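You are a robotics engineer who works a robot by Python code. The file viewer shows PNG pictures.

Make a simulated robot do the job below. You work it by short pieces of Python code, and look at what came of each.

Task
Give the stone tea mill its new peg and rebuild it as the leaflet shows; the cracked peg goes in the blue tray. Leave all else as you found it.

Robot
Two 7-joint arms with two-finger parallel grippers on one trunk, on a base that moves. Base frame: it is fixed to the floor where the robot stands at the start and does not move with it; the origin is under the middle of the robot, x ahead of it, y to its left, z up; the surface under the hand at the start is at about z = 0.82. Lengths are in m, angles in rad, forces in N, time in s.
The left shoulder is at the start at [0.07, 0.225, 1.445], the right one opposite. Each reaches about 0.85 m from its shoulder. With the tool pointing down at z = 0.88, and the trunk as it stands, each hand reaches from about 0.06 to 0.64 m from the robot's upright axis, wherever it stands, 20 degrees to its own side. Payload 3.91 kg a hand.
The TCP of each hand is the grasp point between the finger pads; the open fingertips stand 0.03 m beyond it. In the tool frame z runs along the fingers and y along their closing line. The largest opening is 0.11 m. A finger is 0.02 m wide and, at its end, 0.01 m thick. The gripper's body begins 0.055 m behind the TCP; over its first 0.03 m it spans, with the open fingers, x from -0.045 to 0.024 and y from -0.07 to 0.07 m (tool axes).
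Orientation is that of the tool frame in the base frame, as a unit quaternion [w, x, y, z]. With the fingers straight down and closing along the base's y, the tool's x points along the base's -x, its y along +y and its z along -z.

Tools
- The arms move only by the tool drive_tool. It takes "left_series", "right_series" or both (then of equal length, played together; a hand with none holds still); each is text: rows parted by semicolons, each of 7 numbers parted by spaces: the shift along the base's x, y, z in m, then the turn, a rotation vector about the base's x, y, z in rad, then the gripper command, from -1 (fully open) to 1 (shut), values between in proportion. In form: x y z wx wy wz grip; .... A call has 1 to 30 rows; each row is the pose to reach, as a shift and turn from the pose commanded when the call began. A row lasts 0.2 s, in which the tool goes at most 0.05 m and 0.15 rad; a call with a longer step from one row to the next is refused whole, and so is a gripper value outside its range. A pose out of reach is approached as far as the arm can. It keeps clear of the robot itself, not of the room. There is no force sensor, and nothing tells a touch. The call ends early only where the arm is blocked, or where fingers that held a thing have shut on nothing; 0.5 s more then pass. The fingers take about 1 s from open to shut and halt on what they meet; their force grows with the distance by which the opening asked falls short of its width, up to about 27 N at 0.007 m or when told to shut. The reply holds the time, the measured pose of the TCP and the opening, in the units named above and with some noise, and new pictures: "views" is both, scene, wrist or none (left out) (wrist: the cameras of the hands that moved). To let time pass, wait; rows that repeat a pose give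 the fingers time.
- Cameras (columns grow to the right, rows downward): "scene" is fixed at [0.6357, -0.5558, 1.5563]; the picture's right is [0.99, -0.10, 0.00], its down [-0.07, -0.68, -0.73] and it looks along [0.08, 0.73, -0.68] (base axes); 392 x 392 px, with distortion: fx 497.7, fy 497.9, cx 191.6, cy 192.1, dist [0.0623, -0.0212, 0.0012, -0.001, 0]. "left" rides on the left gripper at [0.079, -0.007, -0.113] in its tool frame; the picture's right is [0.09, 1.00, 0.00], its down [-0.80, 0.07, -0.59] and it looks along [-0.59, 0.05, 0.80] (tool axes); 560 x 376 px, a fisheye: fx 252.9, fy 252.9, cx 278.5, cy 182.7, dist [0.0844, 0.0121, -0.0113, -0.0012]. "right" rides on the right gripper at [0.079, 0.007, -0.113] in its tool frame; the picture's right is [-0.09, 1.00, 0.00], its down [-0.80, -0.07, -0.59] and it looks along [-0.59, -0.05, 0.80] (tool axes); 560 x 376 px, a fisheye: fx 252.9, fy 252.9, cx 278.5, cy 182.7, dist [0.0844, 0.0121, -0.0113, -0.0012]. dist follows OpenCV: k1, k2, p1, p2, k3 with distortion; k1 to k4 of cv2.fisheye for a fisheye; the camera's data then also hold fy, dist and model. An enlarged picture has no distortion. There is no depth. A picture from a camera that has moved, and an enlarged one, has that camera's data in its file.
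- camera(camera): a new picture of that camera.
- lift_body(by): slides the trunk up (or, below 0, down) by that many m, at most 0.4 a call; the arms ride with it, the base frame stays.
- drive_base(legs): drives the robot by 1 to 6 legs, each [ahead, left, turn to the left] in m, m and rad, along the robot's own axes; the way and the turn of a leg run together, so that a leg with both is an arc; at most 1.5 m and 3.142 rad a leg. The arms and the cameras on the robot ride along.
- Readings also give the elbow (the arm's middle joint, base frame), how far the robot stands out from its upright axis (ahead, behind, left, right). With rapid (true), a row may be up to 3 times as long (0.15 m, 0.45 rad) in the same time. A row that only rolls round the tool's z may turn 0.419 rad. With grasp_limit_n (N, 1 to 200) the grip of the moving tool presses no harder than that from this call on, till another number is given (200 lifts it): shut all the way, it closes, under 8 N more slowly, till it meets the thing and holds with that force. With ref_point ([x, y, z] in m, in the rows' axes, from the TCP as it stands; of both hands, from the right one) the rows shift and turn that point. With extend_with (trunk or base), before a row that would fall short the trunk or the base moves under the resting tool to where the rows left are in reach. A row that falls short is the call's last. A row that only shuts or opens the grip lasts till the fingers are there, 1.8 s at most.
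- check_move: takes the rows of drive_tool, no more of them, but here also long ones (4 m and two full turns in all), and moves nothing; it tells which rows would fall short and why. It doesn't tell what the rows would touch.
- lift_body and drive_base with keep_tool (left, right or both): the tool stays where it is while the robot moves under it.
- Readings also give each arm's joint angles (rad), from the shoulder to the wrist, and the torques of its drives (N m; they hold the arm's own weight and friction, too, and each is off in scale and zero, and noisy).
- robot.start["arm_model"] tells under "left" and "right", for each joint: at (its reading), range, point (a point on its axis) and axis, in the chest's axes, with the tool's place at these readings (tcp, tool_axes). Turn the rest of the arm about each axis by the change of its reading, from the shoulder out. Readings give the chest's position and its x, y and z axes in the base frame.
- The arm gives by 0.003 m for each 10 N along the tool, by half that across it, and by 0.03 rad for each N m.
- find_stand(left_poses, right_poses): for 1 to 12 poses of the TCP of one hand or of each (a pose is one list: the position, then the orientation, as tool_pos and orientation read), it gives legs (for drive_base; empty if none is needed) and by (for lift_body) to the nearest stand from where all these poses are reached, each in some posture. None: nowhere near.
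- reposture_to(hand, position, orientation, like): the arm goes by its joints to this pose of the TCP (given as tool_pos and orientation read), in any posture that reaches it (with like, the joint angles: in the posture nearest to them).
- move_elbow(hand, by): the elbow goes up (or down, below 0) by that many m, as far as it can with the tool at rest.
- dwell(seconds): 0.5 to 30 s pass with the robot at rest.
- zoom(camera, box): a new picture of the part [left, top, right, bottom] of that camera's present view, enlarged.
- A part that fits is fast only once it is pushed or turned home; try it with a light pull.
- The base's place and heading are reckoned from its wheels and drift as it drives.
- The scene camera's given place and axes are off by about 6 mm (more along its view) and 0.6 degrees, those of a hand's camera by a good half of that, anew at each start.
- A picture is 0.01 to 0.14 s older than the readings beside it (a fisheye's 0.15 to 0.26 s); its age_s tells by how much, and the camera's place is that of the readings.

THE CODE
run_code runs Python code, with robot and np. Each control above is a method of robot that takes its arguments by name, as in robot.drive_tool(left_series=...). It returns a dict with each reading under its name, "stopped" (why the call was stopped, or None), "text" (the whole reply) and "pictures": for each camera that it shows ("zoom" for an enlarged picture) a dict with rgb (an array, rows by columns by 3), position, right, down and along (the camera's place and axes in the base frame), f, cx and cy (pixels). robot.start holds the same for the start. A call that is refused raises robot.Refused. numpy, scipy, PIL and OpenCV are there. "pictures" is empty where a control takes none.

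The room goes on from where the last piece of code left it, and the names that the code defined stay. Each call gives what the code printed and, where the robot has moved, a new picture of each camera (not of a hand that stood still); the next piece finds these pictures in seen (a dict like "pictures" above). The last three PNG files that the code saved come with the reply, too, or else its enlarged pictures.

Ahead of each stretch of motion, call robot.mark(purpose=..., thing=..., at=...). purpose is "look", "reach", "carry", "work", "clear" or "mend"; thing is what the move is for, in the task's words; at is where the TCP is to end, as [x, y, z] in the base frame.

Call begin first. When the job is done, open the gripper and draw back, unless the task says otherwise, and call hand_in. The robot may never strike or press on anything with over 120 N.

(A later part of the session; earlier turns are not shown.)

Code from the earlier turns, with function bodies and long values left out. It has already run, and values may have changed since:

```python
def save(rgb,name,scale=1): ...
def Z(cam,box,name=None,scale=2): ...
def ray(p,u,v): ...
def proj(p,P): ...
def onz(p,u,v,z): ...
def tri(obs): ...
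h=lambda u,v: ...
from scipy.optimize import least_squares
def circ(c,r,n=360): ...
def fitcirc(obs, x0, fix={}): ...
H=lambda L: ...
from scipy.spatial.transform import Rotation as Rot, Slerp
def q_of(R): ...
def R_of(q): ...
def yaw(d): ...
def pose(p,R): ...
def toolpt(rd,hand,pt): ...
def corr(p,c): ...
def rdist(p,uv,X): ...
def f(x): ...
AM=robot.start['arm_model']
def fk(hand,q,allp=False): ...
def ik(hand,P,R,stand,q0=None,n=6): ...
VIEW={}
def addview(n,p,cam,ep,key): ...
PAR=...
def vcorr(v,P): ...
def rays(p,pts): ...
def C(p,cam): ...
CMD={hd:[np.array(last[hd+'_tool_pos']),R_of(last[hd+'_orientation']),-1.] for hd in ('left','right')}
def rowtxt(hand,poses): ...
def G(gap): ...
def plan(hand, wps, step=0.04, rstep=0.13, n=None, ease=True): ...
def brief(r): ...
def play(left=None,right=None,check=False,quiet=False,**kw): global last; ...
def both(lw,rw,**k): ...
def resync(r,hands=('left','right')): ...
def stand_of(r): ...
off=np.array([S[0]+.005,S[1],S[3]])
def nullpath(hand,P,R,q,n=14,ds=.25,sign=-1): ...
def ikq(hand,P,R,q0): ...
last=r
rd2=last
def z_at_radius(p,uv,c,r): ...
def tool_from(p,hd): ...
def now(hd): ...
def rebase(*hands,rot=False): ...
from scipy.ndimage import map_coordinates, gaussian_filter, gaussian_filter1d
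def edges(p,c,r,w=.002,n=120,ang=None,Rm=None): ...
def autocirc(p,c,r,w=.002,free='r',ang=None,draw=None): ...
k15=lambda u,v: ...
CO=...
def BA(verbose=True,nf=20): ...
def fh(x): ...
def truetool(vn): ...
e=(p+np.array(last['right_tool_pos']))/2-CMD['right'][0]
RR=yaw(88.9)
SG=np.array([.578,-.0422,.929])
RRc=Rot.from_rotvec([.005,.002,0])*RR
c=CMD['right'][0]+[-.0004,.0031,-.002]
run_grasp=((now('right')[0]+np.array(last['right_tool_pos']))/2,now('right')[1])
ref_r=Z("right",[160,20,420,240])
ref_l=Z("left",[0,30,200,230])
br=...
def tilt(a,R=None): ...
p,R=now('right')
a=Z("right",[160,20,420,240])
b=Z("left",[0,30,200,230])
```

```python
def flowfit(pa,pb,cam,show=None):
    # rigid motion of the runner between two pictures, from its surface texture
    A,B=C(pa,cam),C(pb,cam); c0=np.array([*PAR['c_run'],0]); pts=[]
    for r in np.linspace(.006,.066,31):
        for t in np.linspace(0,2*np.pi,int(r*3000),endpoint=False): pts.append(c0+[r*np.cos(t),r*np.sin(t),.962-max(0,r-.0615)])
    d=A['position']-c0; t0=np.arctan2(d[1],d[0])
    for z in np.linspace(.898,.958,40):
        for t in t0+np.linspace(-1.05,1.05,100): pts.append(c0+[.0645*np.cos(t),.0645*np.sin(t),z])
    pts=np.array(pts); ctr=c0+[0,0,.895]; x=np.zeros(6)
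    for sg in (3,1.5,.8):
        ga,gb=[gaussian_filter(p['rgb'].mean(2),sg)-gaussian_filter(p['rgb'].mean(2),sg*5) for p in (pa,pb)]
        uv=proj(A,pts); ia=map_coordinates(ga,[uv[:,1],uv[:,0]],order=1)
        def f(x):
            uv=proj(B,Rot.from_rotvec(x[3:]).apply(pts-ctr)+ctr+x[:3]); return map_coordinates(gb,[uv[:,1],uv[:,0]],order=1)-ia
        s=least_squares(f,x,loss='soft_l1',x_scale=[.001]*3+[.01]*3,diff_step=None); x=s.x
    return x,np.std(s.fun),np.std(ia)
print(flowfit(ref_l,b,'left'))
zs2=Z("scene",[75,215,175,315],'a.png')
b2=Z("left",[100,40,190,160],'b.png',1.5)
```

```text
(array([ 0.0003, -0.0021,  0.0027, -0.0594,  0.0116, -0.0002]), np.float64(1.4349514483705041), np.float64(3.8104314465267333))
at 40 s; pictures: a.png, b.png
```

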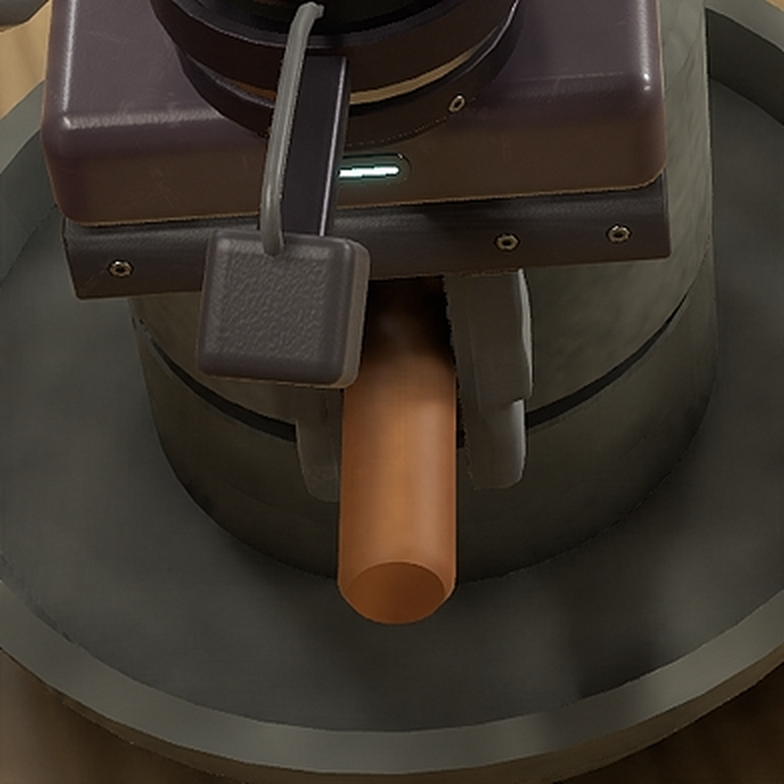

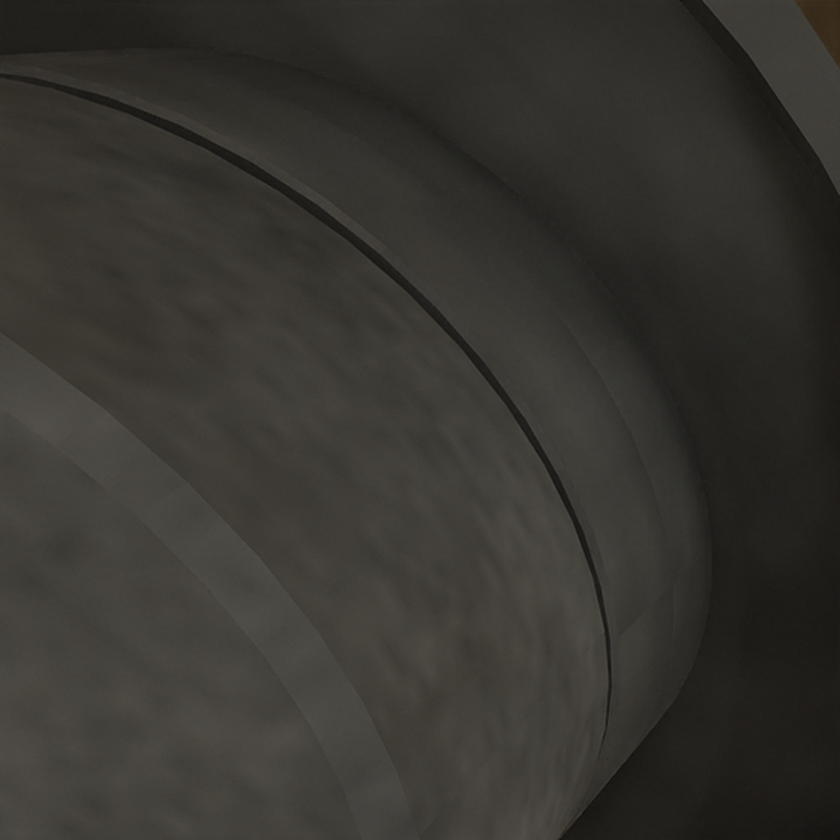

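```python
RS=Rot.from_euler('z',-1.1,degrees=True)*Rot.from_euler('x',-15,degrees=True)*yaw(-90)
cm=np.array([*PAR['c_run'],0]); ax=Rot.from_euler('z',-1.1,degrees=True).apply([0,1,0])
LS=cm+ax*.037+[0,0,.922]-RS.apply([-.01,0,.03]); print(LS)
D=np.array([.562,-.185,0])-cm; D[2]=.817-.895; print(D)
lw=[(LS+[0,.03,.01],RS,-1),(LS,RS,-1),(LS+[0,0,.06],RS,1),(LS+D*[1,1,0]+[0,0,.06],RS,1),(LS+D,RS,1)]
rw=[(c,RRc,1),(c,RRc,1),(c+[0,0,.06],RRc,1),(c+D*[1,1,0]+[0,0,.06],RRc,1),(c+D,RRc,1)]
play(lw,rw,check=True)
ql=last['left_joint angles']; qr=last['right_joint angles']
for l,r_ in zip(lw,rw):
    ql=ikq('left',l[0],l[1],ql); qr=ikq('right',r_[0],r_[1],qr)
    pl=fk('left',ql,True)[2]; pr=fk('right',qr,True)[2]
    print(ql.round(2),qr.round(2),(pl[3]+off).round(2),(pl[4]+off).round(2),np.linalg.norm(pl[5]-pr[5]).round(3))
```

```text
[0.5804 0.087  0.9484]
[-0.0174 -0.2176 -0.078 ]
every row is in reach
[ 1.42  0.5  -2.22  1.76 -0.63 -0.14  1.14] [ 1.04  0.48 -1.76  1.57 -1.12 -0.46  1.04] [0.54 0.4  1.39] [0.59 0.19 1.21] 0.212
[ 1.38  0.41 -2.2   1.69 -0.64 -0.15  1.18] [ 1.04  0.48 -1.76  1.57 -1.12 -0.46  1.04] [0.55 0.38 1.38] [0.59 0.16 1.2 ] 0.181
[ 1.51  0.47 -2.14  1.84 -0.74 -0.13  1.26] [ 1.12  0.53 -1.69  1.73 -1.27 -0.43  1.18] [0.54 0.39 1.42] [0.59 0.16 1.26] 0.181
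[ 1.37 -0.19 -1.99  1.34 -0.89 -0.08  1.5 ] [ 1.13  1.18 -1.74  1.88 -1.06 -0.32  0.65] [0.56 0.2  1.38] [ 0.57 -0.06  1.26] 0.181
[ 1.06 -0.34 -2.22  0.87 -0.67 -0.02  1.3 ] [ 0.91  0.92 -1.84  1.47 -0.72 -0.3   0.48] [0.51 0.16 1.3 ] [ 0.57 -0.06  1.13] 0.181
at 40 s; pictures: scene
```

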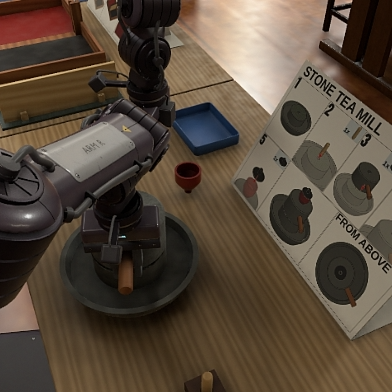

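```python
robot.mark(purpose="reach",thing="upper stone",at=LS.tolist())
a=plan('left',[([.60,.15,.968],Rot.from_euler('x',-10,degrees=True)*yaw(-70),-1),(LS+[.001,.016,.003],RS,-1)],step=.025)
c1=c+[0,0,.002]
b=[(c+[0,0,d],tilt(t),1) for d,t in ((.012,.018),(.009,.012),(.006,.006),(.004,.002))]; b+=[(c1,RRc,1)]*(len(a)-len(b))
play(a,b,check=True)
play(a,b); print(now('left')[0],now('right')[0])
m_l7=Z("left",[140,0,430,240],'a.png'); a=Z("right",[160,20,420,240]); save(br(np.hstack([ref_r['rgb'],a['rgb']])),'b.png',1.2)
```

```text
every row is in reach
left [0.5794, 0.1022, 0.9513] gap 0.1094 err mm [-2.  -0.8 -0.1] rot [0.006 0.003 0.002] q [1.382, 0.471, -2.183, 1.731, -0.658, -0.169, 1.147] tq [15.08, 0.08, 5.66, 1.1, 0.29, 0.14, 0.05]
right [0.5786, -0.0434, 0.93] gap 0.0218 err mm [ 1.  -0.3  2. ] rot [ 0.005 -0.001  0.005] q [1.061, 0.496, -1.778, 1.606, -1.108, -0.456, 1.059] tq [11.6, -0.14, 8.87, 2.61, 1.17, -0.19, -0.01]
t 43.3 stopped None ["left joints allow a turn about the tool's z of: [4.363, -2.269]", "right joints allow a turn about the tool's z of: [2.269, -4.538]"] [0.2012, 0.0484, -0.001] [0.2078, 0.0454, 1.4446]
[0.5797 0.102  0.9504] [ 0.5777 -0.0431  0.9296]
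at 43 s; pictures: scene, right, left, a.png, b.png
```

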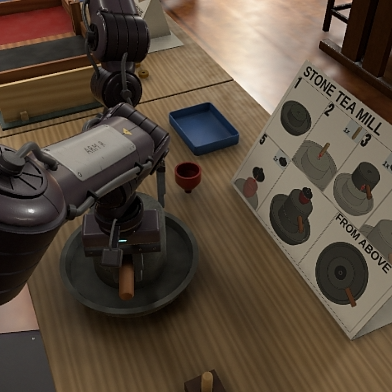

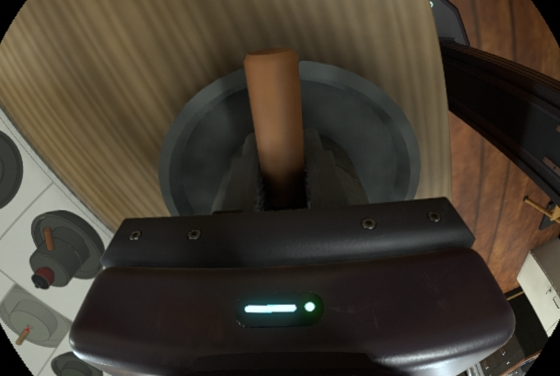

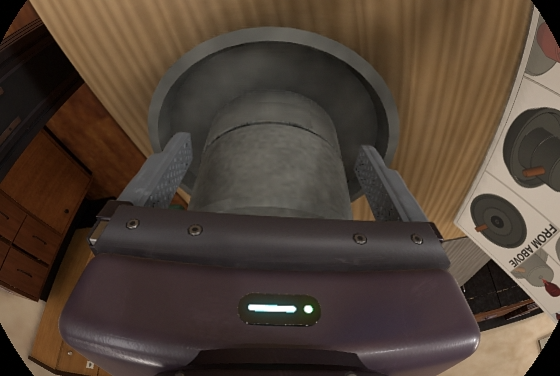

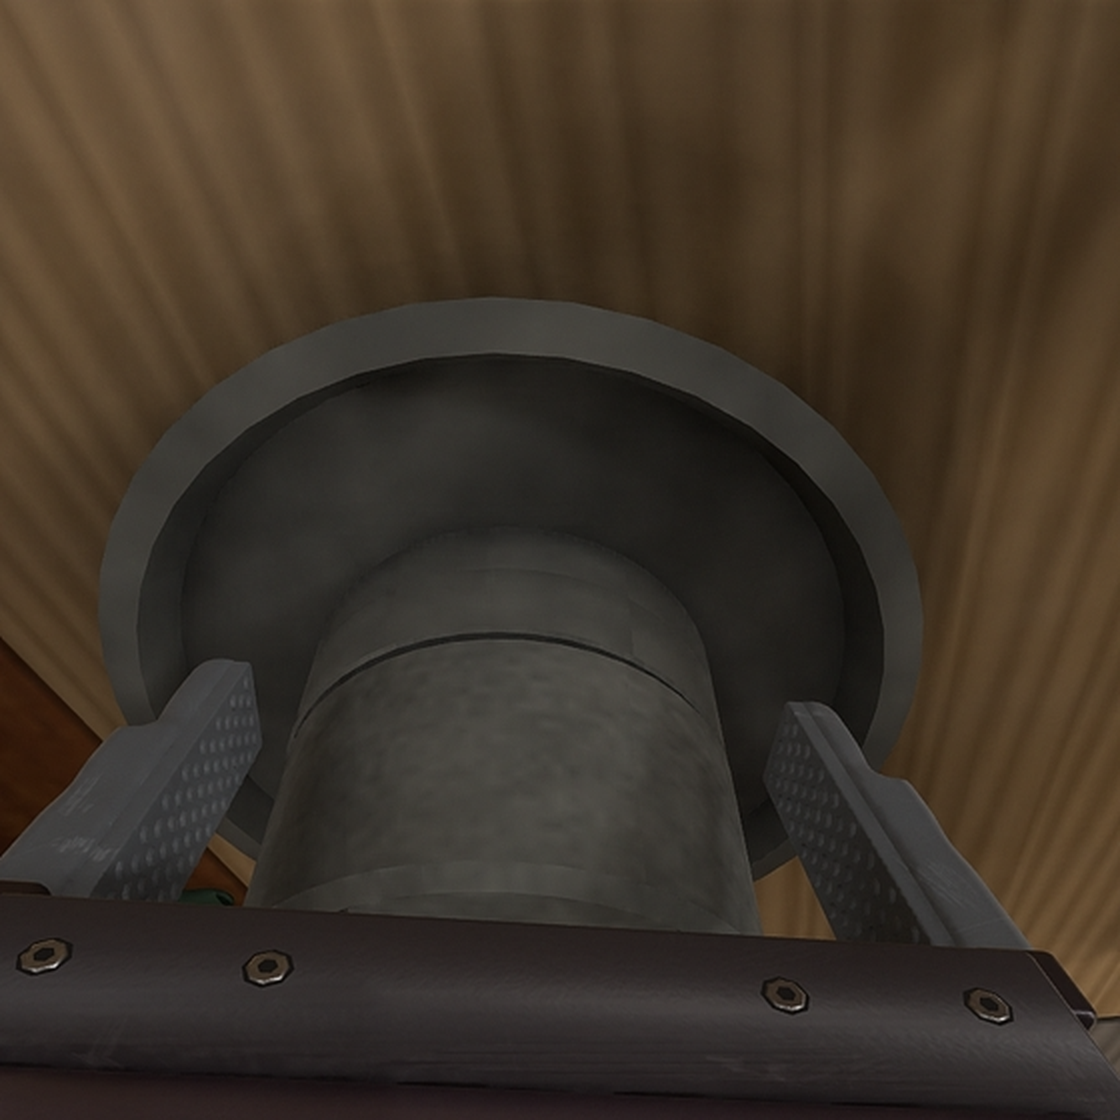

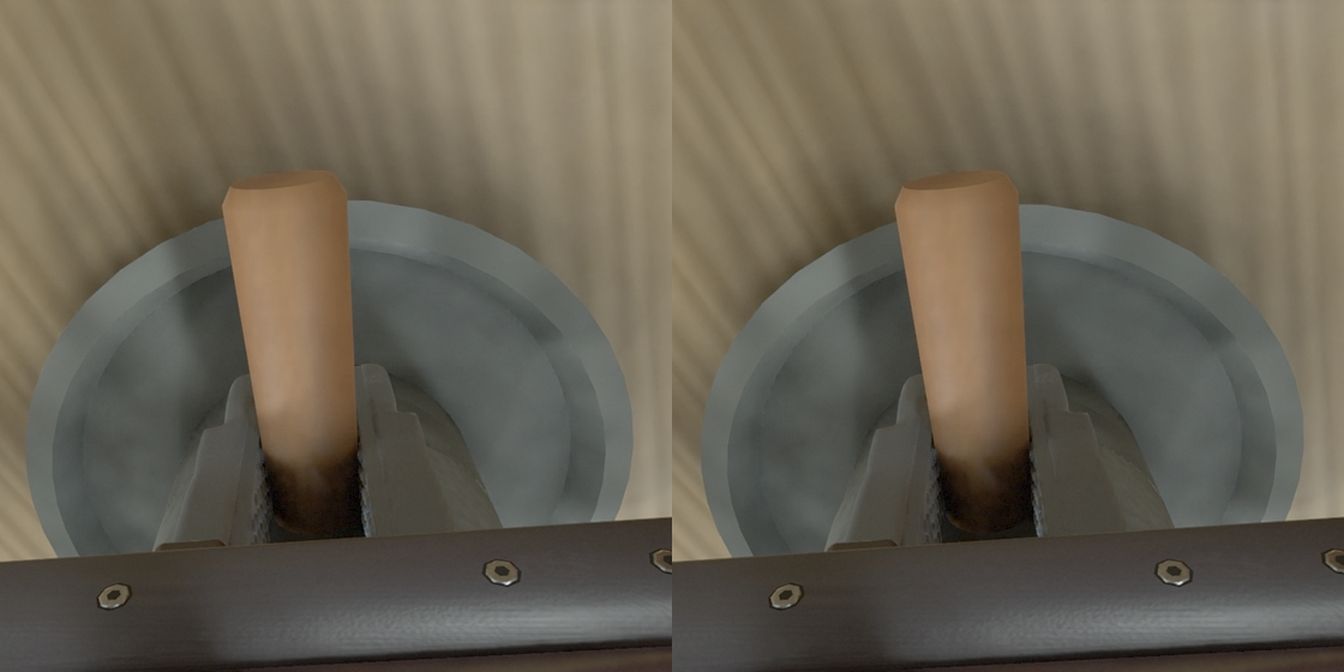

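```python
m=C(m_l7,'left'); a=autocirc(m,[.5794,.0328,.8649],.1222,w=.003,ang=np.arange(-10,190,5)); print(a[:3])
addview('m_l7',m_l7,'left',1,'l7'); CO.append(('m_l7','rim',a[3][::3]))
rb,_=fitcirc([(m,H([(300,724),(340,684),(400,653),(460,639),(520,639),(580,648),(640,671),(690,707)]))],[.58,.03,.895,.0645],fix={2:.895,3:.0645}); print(rb,_)
tp=now('left')[0]
goal=np.array([rb[0],rb[1],0])+ax*.0365+[0,0,.922]-RS.apply([-.01,0,.03]); dl=goal-tp; print(goal,dl)
RSc=Rot.from_rotvec([-.004,-.002,0])*RS
cl=CMD['left'][0]+dl; s0=CMD['left'][0].copy()
play(left=[(s0+dl*.55,RSc,-1),(cl,RSc,-1),(cl,RSc,1)],grasp_limit_n=200); print(now('left')[0],now('right')[0])
ref_l2=Z("left",[140,0,430,240],'a.png')
```

```text
(array([0.5782, 0.034 , 0.8649, 0.1217]), np.int64(37), 40)
[0.5783 0.032  0.895  0.0645] 0.00015768861692010903
[0.5793 0.0859 0.9484] [-0.0004 -0.0161 -0.002 ]
left [0.5811, 0.1108, 0.9425] gap 0.0002 err mm [ 0.1 23.8 -6.9] rot [0.078 0.009 0.004] q [1.374, 0.436, -2.178, 1.7, -0.728, -0.188, 1.176] tq [14.31, -2.73, 8.14, 2.06, 1.78, 0.7, 0.08]
right [0.5783, -0.0438, 0.93] gap 0.0218 err mm [ 0.7 -0.7  2. ] rot [-0.005 -0.002  0.008] q [1.063, 0.492, -1.78, 1.602, -1.117, -0.457, 1.063] tq [12.14, 3.72, 7.26, 0.24, -0.8, -1.4, -0.17]
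t 46.1 stopped stopped in row 3 (left hand): the held thing left the tool; the commanded pose is now the measured one ["left joints allow a turn about the tool's z of: [4.363, -2.094]", 'stopped in row 3 (left hand): the held thing left the tool; the commanded pose is now the measured one'] [0.2013, 0.048, -0.001] [0.2068, 0.0469, 1.4448]
[0.5812 0.11   0.9426] [ 0.5771 -0.045   0.9297]
at 46 s; pictures: scene, left, a.png
```

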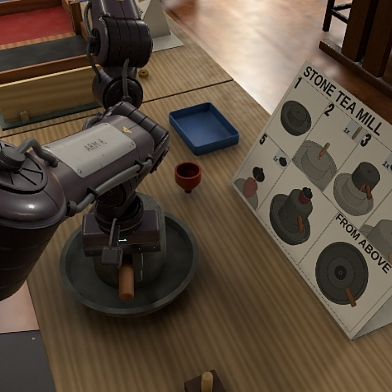

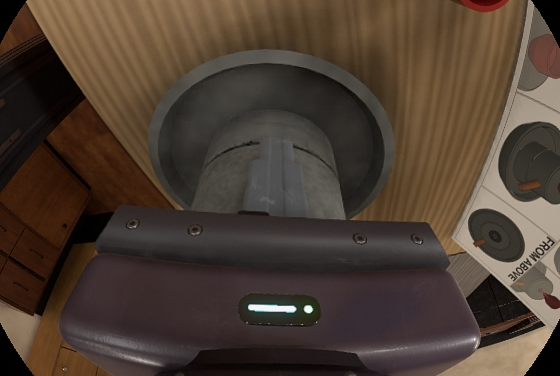

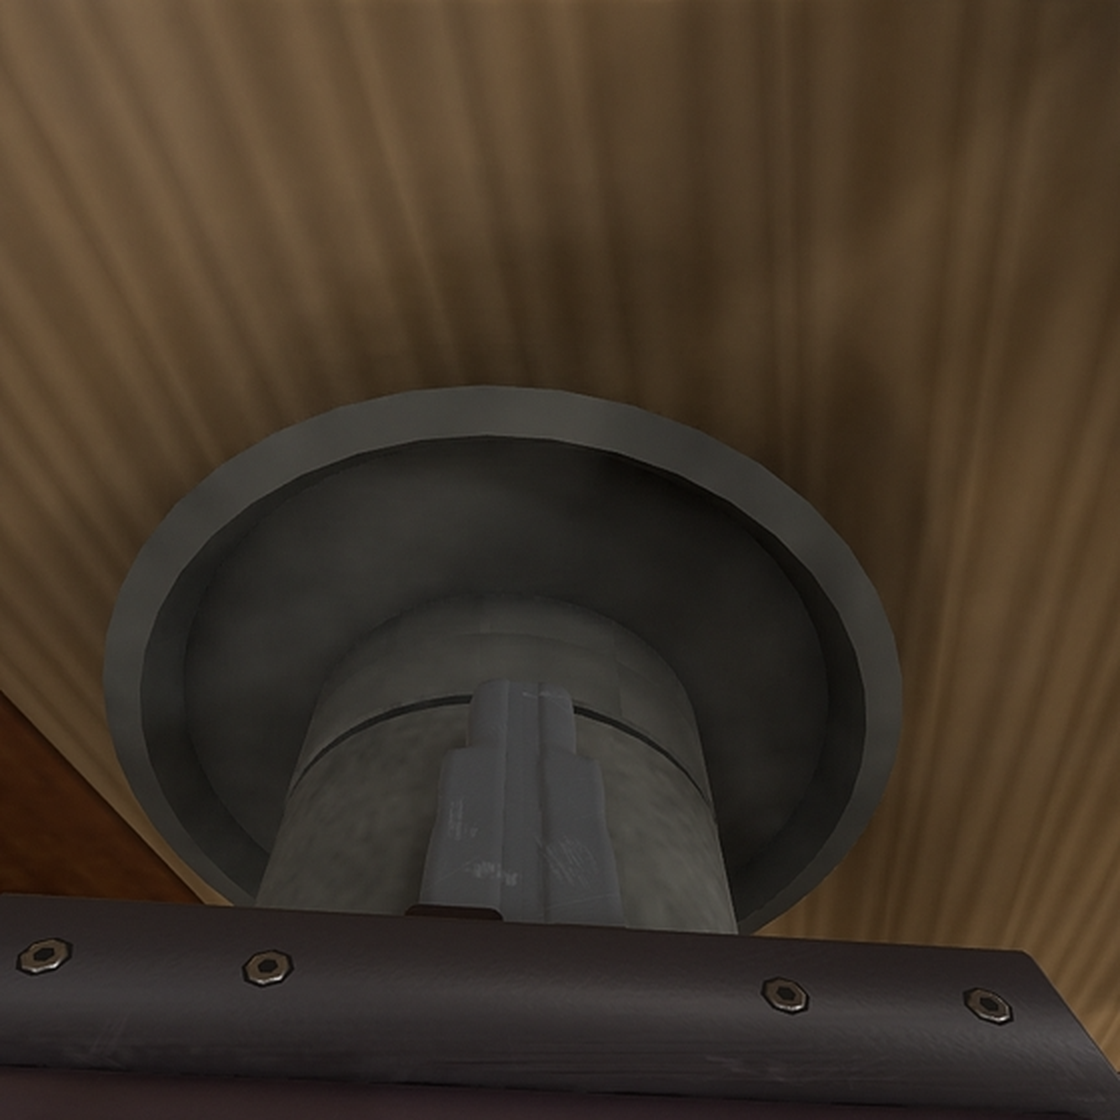

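```python
def jac(hand,rd,pt):
    q=rd[hand+'_joint angles']; m=AM[hand]; R=np.eye(3); t=np.zeros(3); Rc=np.array(rd['chest axes']).T; pc=np.array(rd['chest position']); J=[]
    for i in range(7):
        a=np.array(m['axis'][i]); a/=np.linalg.norm(a); p=np.array(m['point'][i]); pw=Rc@(R@p+t)+pc; aw=Rc@R@a
        J.append(np.r_[np.cross(aw,pt-pw),aw])
        Ri=Rot.from_rotvec(a*(q[i]-m['at'][i])).as_matrix(); t=R@(p-Ri@p)+t; R=R@Ri
    return np.array(J)
def force(hand,rd,base,pt=None):
    pt=np.array(rd[hand+'_tool_pos']) if pt is None else pt
    J=jac(hand,rd,pt)[:,:3]; w=1/np.array([.8,.8,.5,.6,.2,.15,.1]); d=np.array(rd[hand+'_joint torques'])-base
    return np.linalg.lstsq(J*w[:,None],d*w,rcond=None)[0].round(1)
def flex(hand,rd):
    p,O=fk(hand,rd[hand+'_joint angles']); Rc=np.array(rd['chest axes']).T
    return ((np.array(rd[hand+'_tool_pos'])-(Rc@p+rd['chest position']))*1000).round(1),(R_of(rd[hand+'_orientation'])*Rot.from_matrix(Rc@O).inv()).as_rotvec().round(3)
BL=np.array([15.1,0.0,5.7,.6,.1,.1,.05]); BR=np.array([10.5,.5,6.9,2.1,.05,-.06,-.22])
def forces(): print('F left',force('left',last,BL,toolpt(last,'left',[-.01,0,.03])),flex('left',last),'F right',force('right',last,BR),flex('right',last))
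forces(); print(flex('left',rd2),flex('right',rd2))
print(autocirc(C(ref_l2,'left'),[.5794,.0328,.8649],.1222,w=.003,ang=np.arange(-10,190,5))[:3])
resync(last,('left',))
LS=np.array([.5787,.031,0])+ax*.0345+[0,0,.943]-RS.apply([-.01,0,.03]); print(LS)
robot.mark(purpose="mend",thing="upper stone",at=LS.tolist())
s0,Rs0,_=CMD['left']
play(left=[(s0+[0,.004,0],Rs0,0),(s0+[0,.005,.008],Rs0,-1),(s0+[0,.006,.016],Slerp([0,1],Rot.concatenate([Rs0,RS]))(.5),-1),(LS+[0,.03,0],RS,-1),(LS+[0,.026,0],RS,-1)],quiet=True)
print(last['left_finger_gap'])
if last['left_finger_gap']>.105:
    play(left=[(LS+[0,d,0],RS,-1) for d in (.016,.008,.003)]); forces(); print(now('left')[0])
    z=Z("left",[140,0,430,240],'a.png',1.5)
```

```text
F left [-0.3 -6.8 -1.4] (array([ 3.2,  1.3, -2.6]), array([-0.004,  0.005, -0.   ])) F right [ 3.8 -6.   2.3] (array([ 3.3,  2.6, -0.3]), array([-0.   ,  0.   , -0.001]))
(array([ 4.5,  0.3, -0.8]), array([-0.004,  0.003,  0.   ])) (array([ 5.4,  0.7, -0.7]), array([-0.   ,  0.004,  0.   ]))
(array([0.5781, 0.0346, 0.8649, 0.1201]), np.int64(39), 40)
[0.5797 0.0829 0.9694]
0.1097
left [0.579, 0.0836, 0.9722] gap 0.1097 err mm [-0.7 -2.3  2.8] rot [-0.013 -0.002  0.001] q [1.401, 0.459, -2.136, 1.77, -0.696, -0.18, 1.19] tq [15.22, -0.99, 6.21, 0.67, 0.21, 0.03, 0.11]
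right [0.5783, -0.0438, 0.9301] gap 0.0218 err mm [ 0.7 -0.7  2.1] rot [-0.004 -0.001  0.011] q [1.063, 0.494, -1.78, 1.602, -1.117, -0.457, 1.061] tq [12.18, 2.6, 6.79, -0.01, -0.87, -1.26, -0.1]
t 48.6 stopped None ["left joints allow a turn about the tool's z of: [4.363, -2.094]"] [0.2012, 0.0484, -0.001] [0.206, 0.0473, 1.4451]
F left [ 0.3 -0.6  0.1] (array([ 3.6,  1.6, -1.5]), array([ 0.001,  0.005, -0.   ])) F right [ 3.2 -5.8  1.6] (array([ 3.7,  2.6, -0.4]), array([0.001, 0.002, 0.001]))
[0.5777 0.0835 0.9714]
at 49 s; pictures: scene, left, a.png
```

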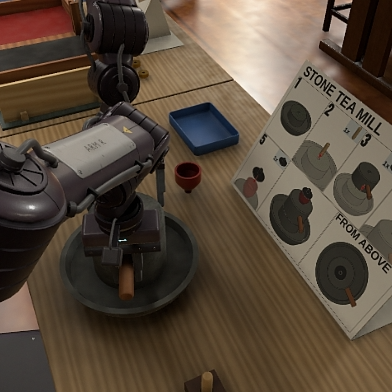

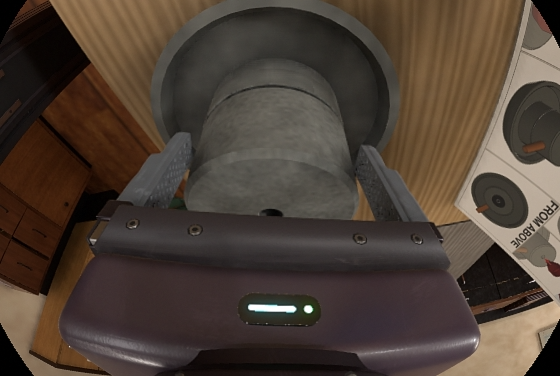

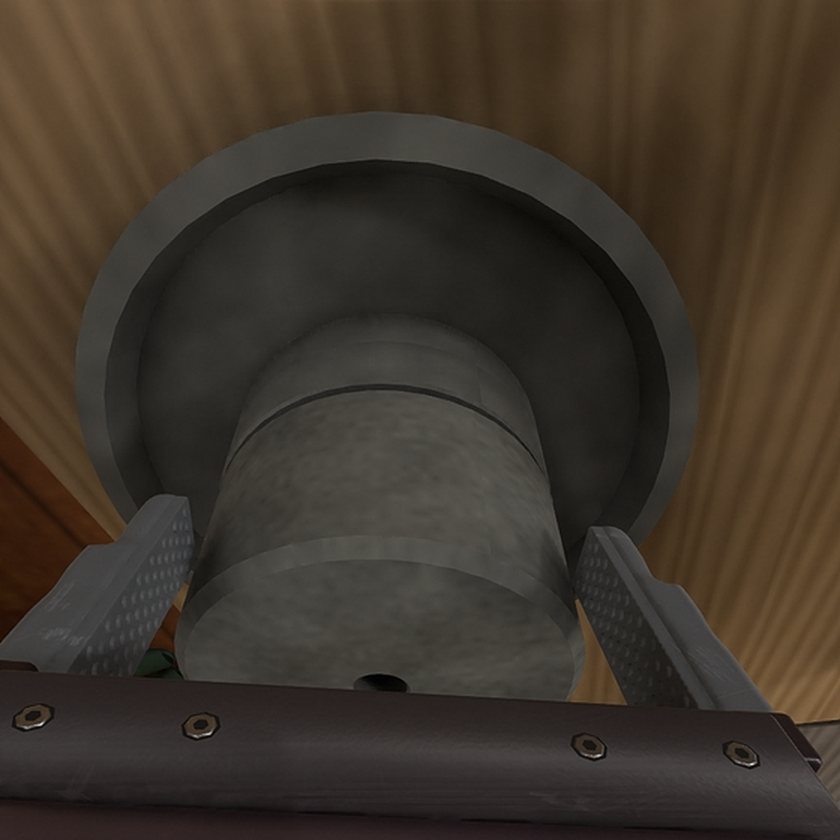

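```python
CMD['right'][0]=np.array([.578,-.0448,.9295]); CMD['right'][1]=R_of(last['right_orientation'])
RRc=CMD['right'][1]; c=CMD['right'][0].copy(); cl=CMD['left'][0].copy()
robot.mark(purpose="reach",thing="upper stone",at=LS.tolist())
play([(cl+[0,-.002,-.002],RS,-1),(cl+[0,-.005,-.002],RS,-1)],[(c+[0,.0015,0],RRc,1),(c+[0,.0035,0],RRc,1)]); forces(); print(now('left')[0],now('right')[0])
```

```text
left [0.579, 0.0812, 0.9692] gap 0.1099 err mm [-0.7  0.3  1.8] rot [-0.009 -0.004  0.001] q [1.395, 0.447, -2.135, 1.758, -0.698, -0.182, 1.192] tq [14.09, -3.13, 8.15, 1.98, 1.6, 0.46, 0.13]
right [0.5783, -0.0437, 0.9301] gap 0.0218 err mm [ 0.3 -2.4  0.6] rot [-0.001  0.001  0.   ] q [1.063, 0.49, -1.778, 1.599, -1.121, -0.456, 1.061] tq [12.33, -0.46, 9.6, 2.26, 1.19, -0.18, -0.16]
t 49.1 stopped None ["left joints allow a turn about the tool's z of: [4.363, -2.094]", "right joints allow a turn about the tool's z of: [2.269, -4.538]"] [0.2012, 0.0483, -0.001] [0.2059, 0.0465, 1.4451]
F left [ 0.1 -6.7 -1.8] (array([ 3.1,  2. , -2.1]), array([0.   , 0.004, 0.001])) F right [3.  3.5 2.1] (array([ 3.4,  2.3, -0.7]), array([ 0.   ,  0.002, -0.001]))
[0.5786 0.0808 0.9692] [ 0.5772 -0.0449  0.9297]
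at 49 s; pictures: scene
```

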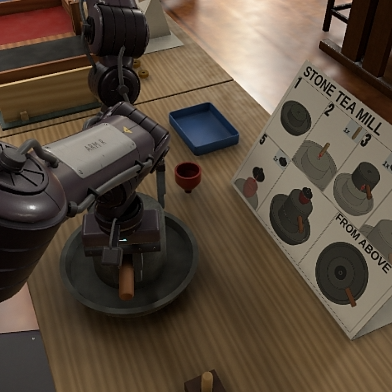

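```python
def dual(steps,quiet=False):
    # steps: (shift left, tilt left, shift right, tilt right) from the present command
    (pl,Rl,gl),(pr,Rr_,gr)=CMD['left'],CMD['right']
    r=play([(pl+np.array(a),tilt(ta,Rl),gl) for a,ta,b,tb in steps],[(pr+np.array(b),tilt(tb,Rr_),gr) for a,ta,b,tb in steps],quiet=quiet)
    if not quiet: forces(); print(now('left')[0],now('right')[0])
    return r
dual([(np.array([0,-.006,.0005])*u,-.005*u,np.array([-.001,.0065,0])*u,.008*u) for u in (.33,.66,1)])
```

```text
left [0.5791, 0.0807, 0.9693] gap 0.1099 err mm [-0.6  5.8  1.4] rot [ 0.01  -0.001  0.002] q [1.395, 0.436, -2.131, 1.751, -0.717, -0.183, 1.203] tq [14.42, -7.52, 11.81, 3.11, 4.07, 1.2, 0.24]
right [0.5783, -0.0437, 0.9301] gap 0.0218 err mm [ 1.3 -8.9  0.6] rot [-0.009  0.004 -0.001] q [1.061, 0.489, -1.775, 1.597, -1.122, -0.457, 1.061] tq [10.59, -6.1, 11.89, 5.12, 4.26, 1.65, 0.02]
t 49.9 stopped None ["left joints allow a turn about the tool's z of: [4.363, -2.094]", "right joints allow a turn about the tool's z of: [2.269, -4.538]"] [0.2013, 0.0483, -0.001] [0.2058, 0.0465, 1.4452]
F left [  0.2 -16.3  -2.3] (array([ 2.8,  1.3, -1.7]), array([-0.   ,  0.005,  0.   ])) F right [ 1.9 18.1 -3.5] (array([ 3.1,  1.7, -0.8]), array([-0.   ,  0.006, -0.001]))
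[0.5779 0.0787 0.9714] [ 0.578  -0.044   0.9284]
at 50 s; pictures: scene
```

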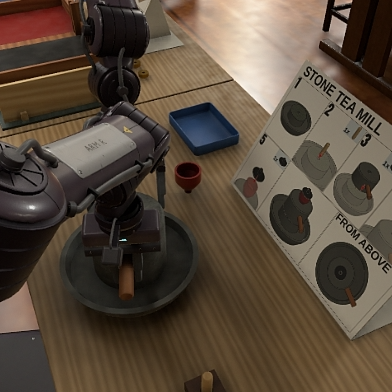

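```python
dual([(np.array([0,-.0065,0])*u,-.006*u,np.array([0,.004,.001])*u,.006*u) for u in (.5,1)])
ref_l2=Z("left",[140,0,430,240]); ref_r2=Z("right",[160,20,420,240]); ref_s2=Z("scene",[75,215,175,315]); seat=dict(last); seat_cmd={k:list(v) for k,v in CMD.items()}
if not last['stopped']:
    robot.mark(purpose="carry",thing="upper stone",at=[.561,-.261,.852])
    dual([([0,0,d],0,[0,0,d],0) for d in (.003,.006,.009,.012)])
    zl_=Z("left",[140,0,430,240]); zr_=Z("right",[160,20,420,240]); zs_=Z("scene",[75,215,175,315],'c.png')
    save(br(np.hstack([ref_l2['rgb'],zl_['rgb']])),'a.png',1.5); save(br(np.hstack([ref_r2['rgb'],zr_['rgb']])),'b.png',1.2)
```

```text
left [0.5789, 0.0798, 0.9697] gap 0.11 err mm [-0.8 11.4  1.8] rot [ 0.029 -0.003 -0.   ] q [1.395, 0.422, -2.126, 1.744, -0.735, -0.185, 1.213] tq [12.87, -11.91, 16.75, 4.99, 7.14, 2.07, 0.26]
right [0.5783, -0.0434, 0.93] gap 0.0218 err mm [  1.3 -12.6  -0.5] rot [-0.014  0.003  0.004] q [1.059, 0.492, -1.775, 1.597, -1.119, -0.456, 1.054] tq [10.99, -9.17, 13.74, 7.46, 7.01, 2.81, -0.06]
t 50.6 stopped None ["left joints allow a turn about the tool's z of: [2.967, -2.094]", "right joints allow a turn about the tool's z of: [2.269, -4.538]"] [0.2013, 0.0484, -0.001] [0.2061, 0.0464, 1.4455]
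F left [ -0.1 -28.4  -3.8] (array([ 1.8,  2.3, -1.9]), array([ 0.   ,  0.003, -0.   ])) F right [ 2.9 29.4 -7.7] (array([ 3.1,  3.2, -0.6]), array([0.001, 0.003, 0.002]))
[0.5792 0.0786 0.9702] [ 0.5769 -0.0437  0.9295]
left [0.5797, 0.08, 0.9736] gap 0.11 err mm [ 0.  11.6 -6.3] rot [0.04  0.003 0.003] q [1.405, 0.422, -2.117, 1.765, -0.763, -0.192, 1.237] tq [18.83, -10.67, 20.9, 7.38, 7.59, 2.38, 0.16]
right [0.5784, -0.043, 0.9353] gap 0.0217 err mm [  1.4 -12.2  -7.2] rot [-0.014  0.006  0.   ] q [1.068, 0.501, -1.765, 1.628, -1.141, -0.457, 1.077] tq [13.94, -7.69, 16.16, 7.39, 5.04, 2.03, 0.03]
t 51.7 stopped None ["left joints allow a turn about the tool's z of: [2.967, -2.094]", "right joints allow a turn about the tool's z of: [2.094, -4.538]"] [0.2013, 0.0484, -0.001] [0.2099, 0.0482, 1.4447]
F left [ -1.8 -24.3  17.4] (array([ 3.8,  0.6, -2. ]), array([-0.001,  0.003,  0.001])) F right [ 1.5 21.4  9.3] (array([ 3.4,  0.5, -2.1]), array([-0.002,  0.002, -0.002]))
[0.5796 0.0793 0.9738] [ 0.5784 -0.0438  0.9351]
at 52 s; pictures: scene, right, left, c.png, a.png, b.png
```

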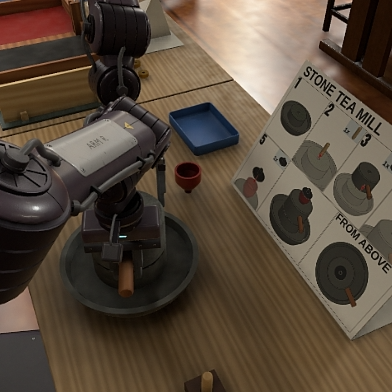

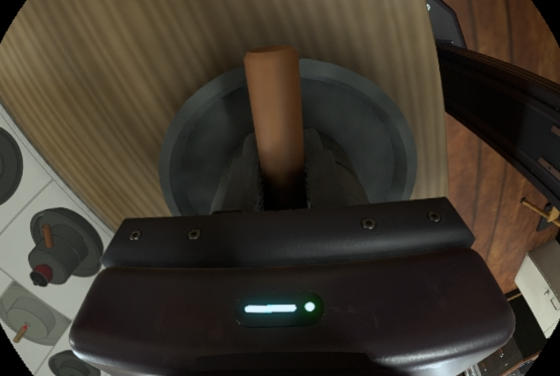

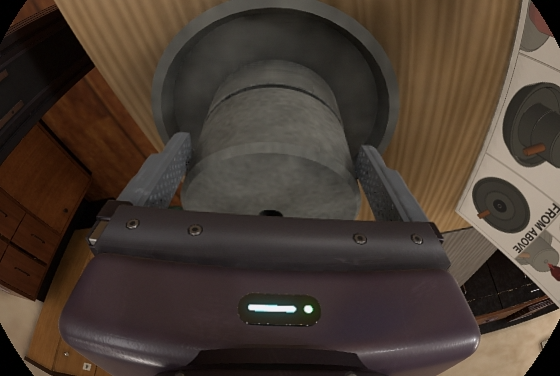

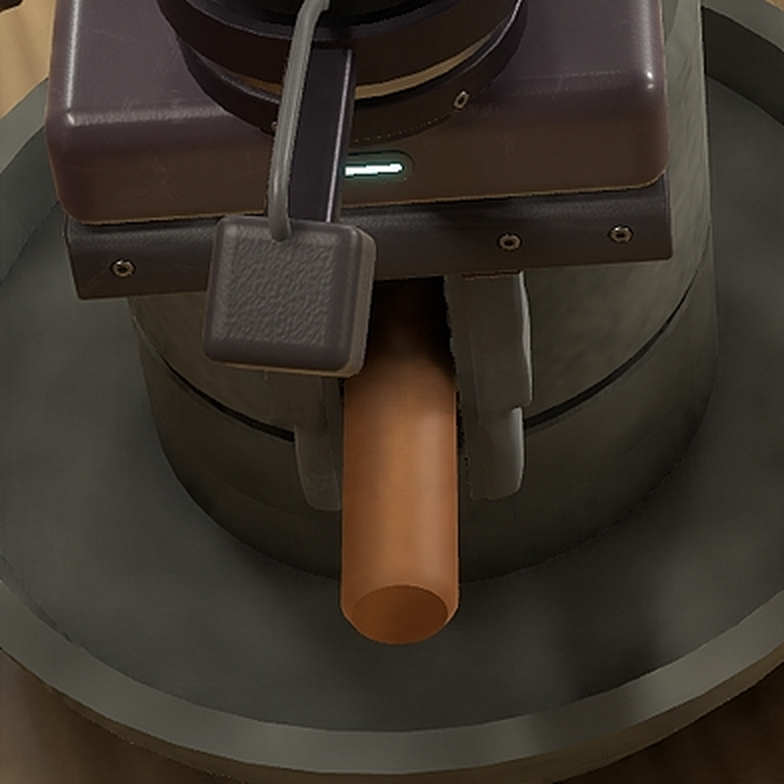

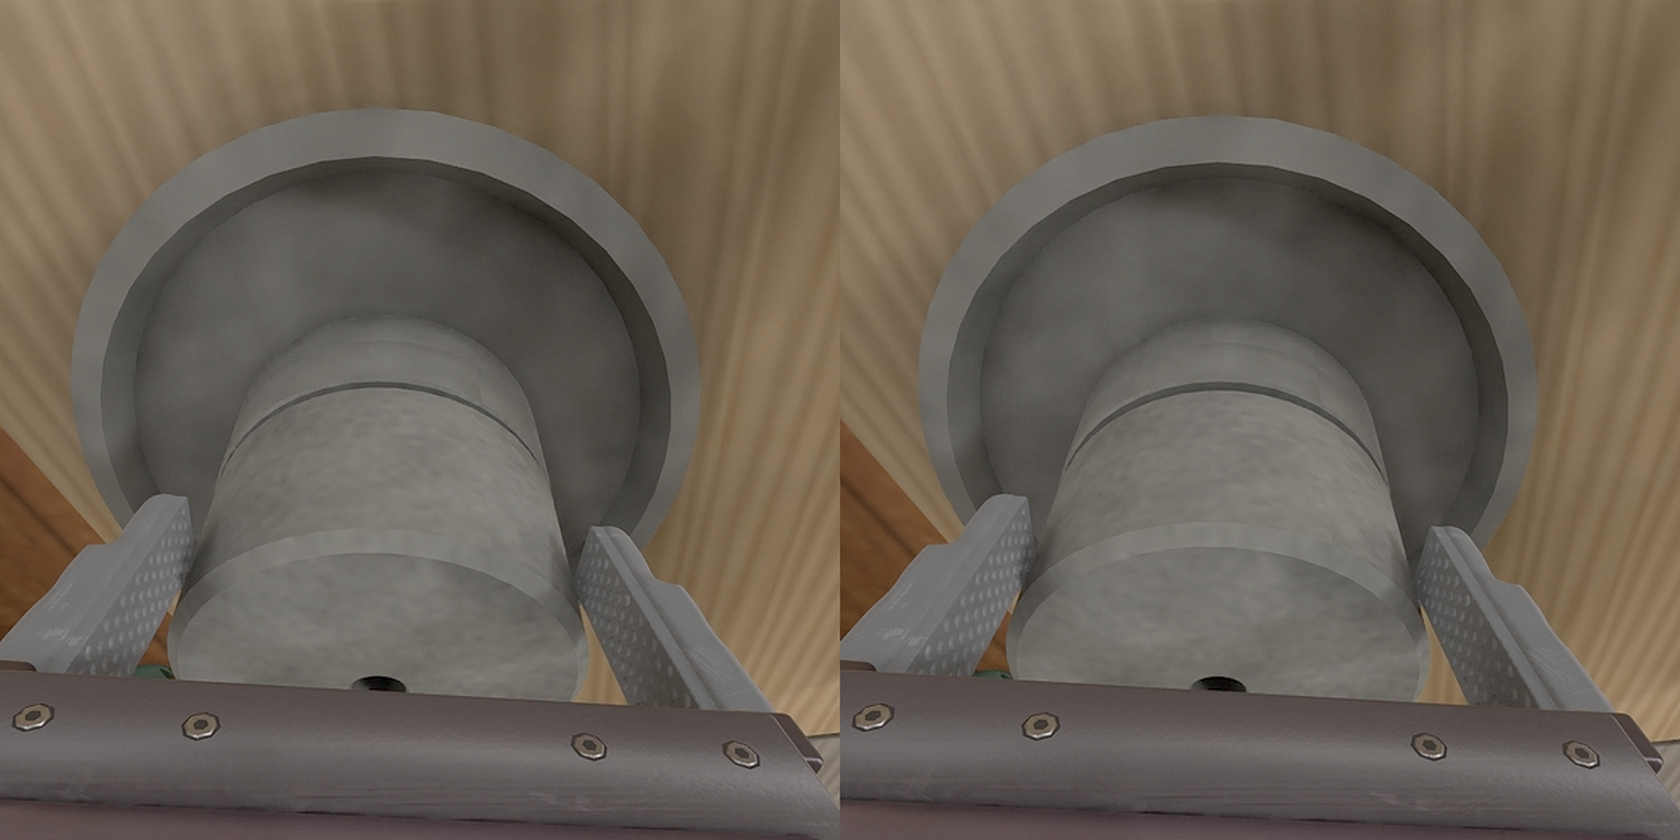

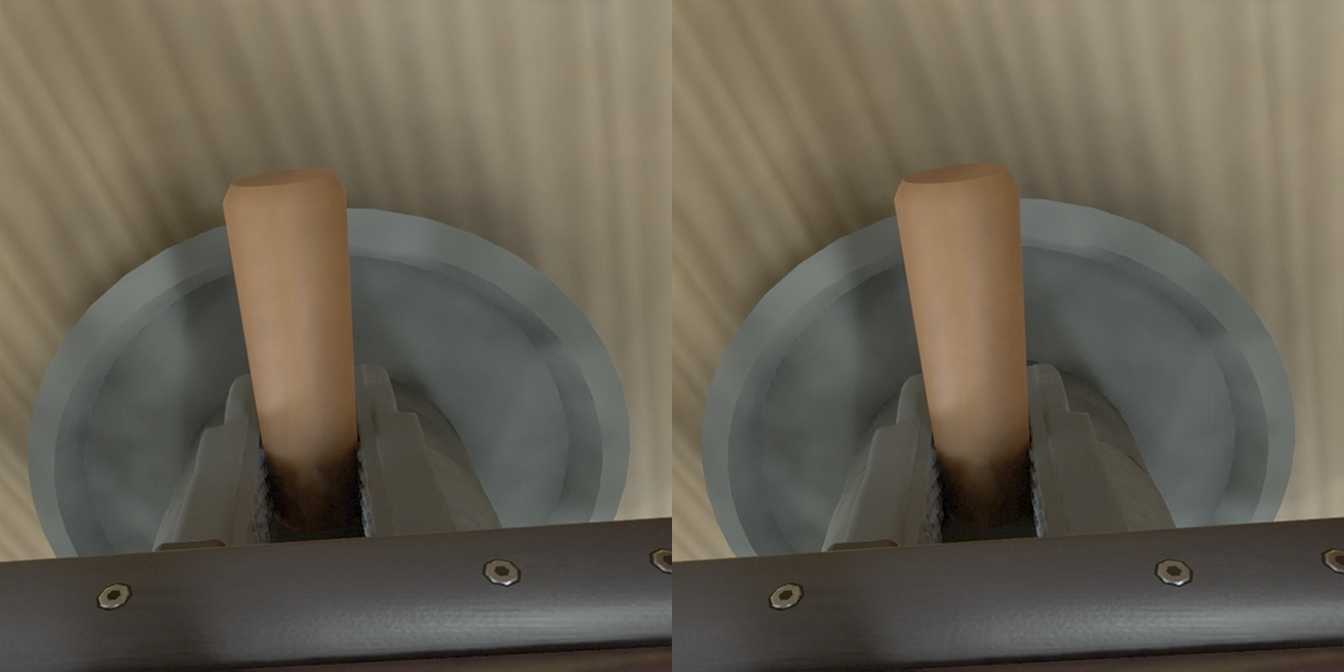

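```python
def inhand(z,name=None):
    m=C(z,'left'); tp,Rt=tool_from(z,'left'); tip=tp+Rt.apply([-.01,0,.03])
    x0=tip+[0,-.033,.019]
    x,n,N,_=autocirc(m,x0,.0615,w=.0022,free='z',ang=np.arange(20,161,3),draw=name)
    xb,nb,Nb,_=autocirc(m,x[:3]-[0,0,.067],.0645,w=.002,free='',ang=np.arange(45,136,3))
    print('top',x[:3],n,N,'above tip mm',((x[:3]-tip)*1000).round(1),'bottom',xb[:3],nb,Nb)
    return x
inhand(ref_l2); inhand(zl_)
dual([(np.array([0,-.004,0]),-.004,np.array([0,.004,0]),.003)]+[([0,-.004,d],-.004,[0,.004,d],.003) for d in (.004,.009,.015)])
zl3_=Z("left",[140,0,430,240]); zr3_=Z("right",[160,20,420,240]); zs_=Z("scene",[75,215,175,315],'c.png'); inhand(zl3_)
save(br(np.hstack([zl_['rgb'],zl3_['rgb']])),'a.png',1.5); save(br(np.hstack([zr_['rgb'],zr3_['rgb']])),'b.png',1.2)
```

```text
top [0.5781 0.0265 0.9625] 43 47 above tip mm [ -0.8 -35.1  19. ] bottom [0.578  0.0286 0.8955] 30 31
top [0.5787 0.028  0.9651] 44 47 above tip mm [ -0.5 -34.7  18.1] bottom [0.5783 0.0286 0.8981] 31 31
left [0.579, 0.0786, 0.9882] gap 0.11 err mm [-0.7 14.2 -6.7] rot [0.051 0.005 0.003] q [1.428, 0.429, -2.096, 1.792, -0.799, -0.185, 1.26] tq [18.83, -12.87, 23.85, 7.7, 9.47, 2.49, 0.24]
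right [0.5791, -0.0429, 0.9496] gap 0.0217 err mm [  2.1 -16.1  -7.9] rot [-0.021  0.01   0.   ] q [1.084, 0.504, -1.747, 1.66, -1.189, -0.456, 1.115] tq [14.24, -11.26, 18.88, 10.42, 7.65, 3.26, -0.06]
t 52.8 stopped None ["left joints allow a turn about the tool's z of: [2.793, -2.094]", "right joints allow a turn about the tool's z of: [2.094, -4.538]"] [0.2012, 0.0483, -0.001] [0.2094, 0.0466, 1.4464]
F left [ -1.  -31.   17.2] (array([ 2.9,  1.9, -2.7]), array([0.001, 0.003, 0.001])) F right [ 0.2 32.7 10.5] (array([ 5.3,  1.2, -2.8]), array([ 0.001,  0.005, -0.002]))
[0.5796 0.079  0.9891] [ 0.5766 -0.0416  0.949 ]
top [0.5787 0.0279 0.9808] 44 47 above tip mm [ -0.5 -34.6  18.6] bottom [0.5782 0.0293 0.9138] 31 31
at 53 s; pictures: scene, right, left, c.png, a.png, b.png
```

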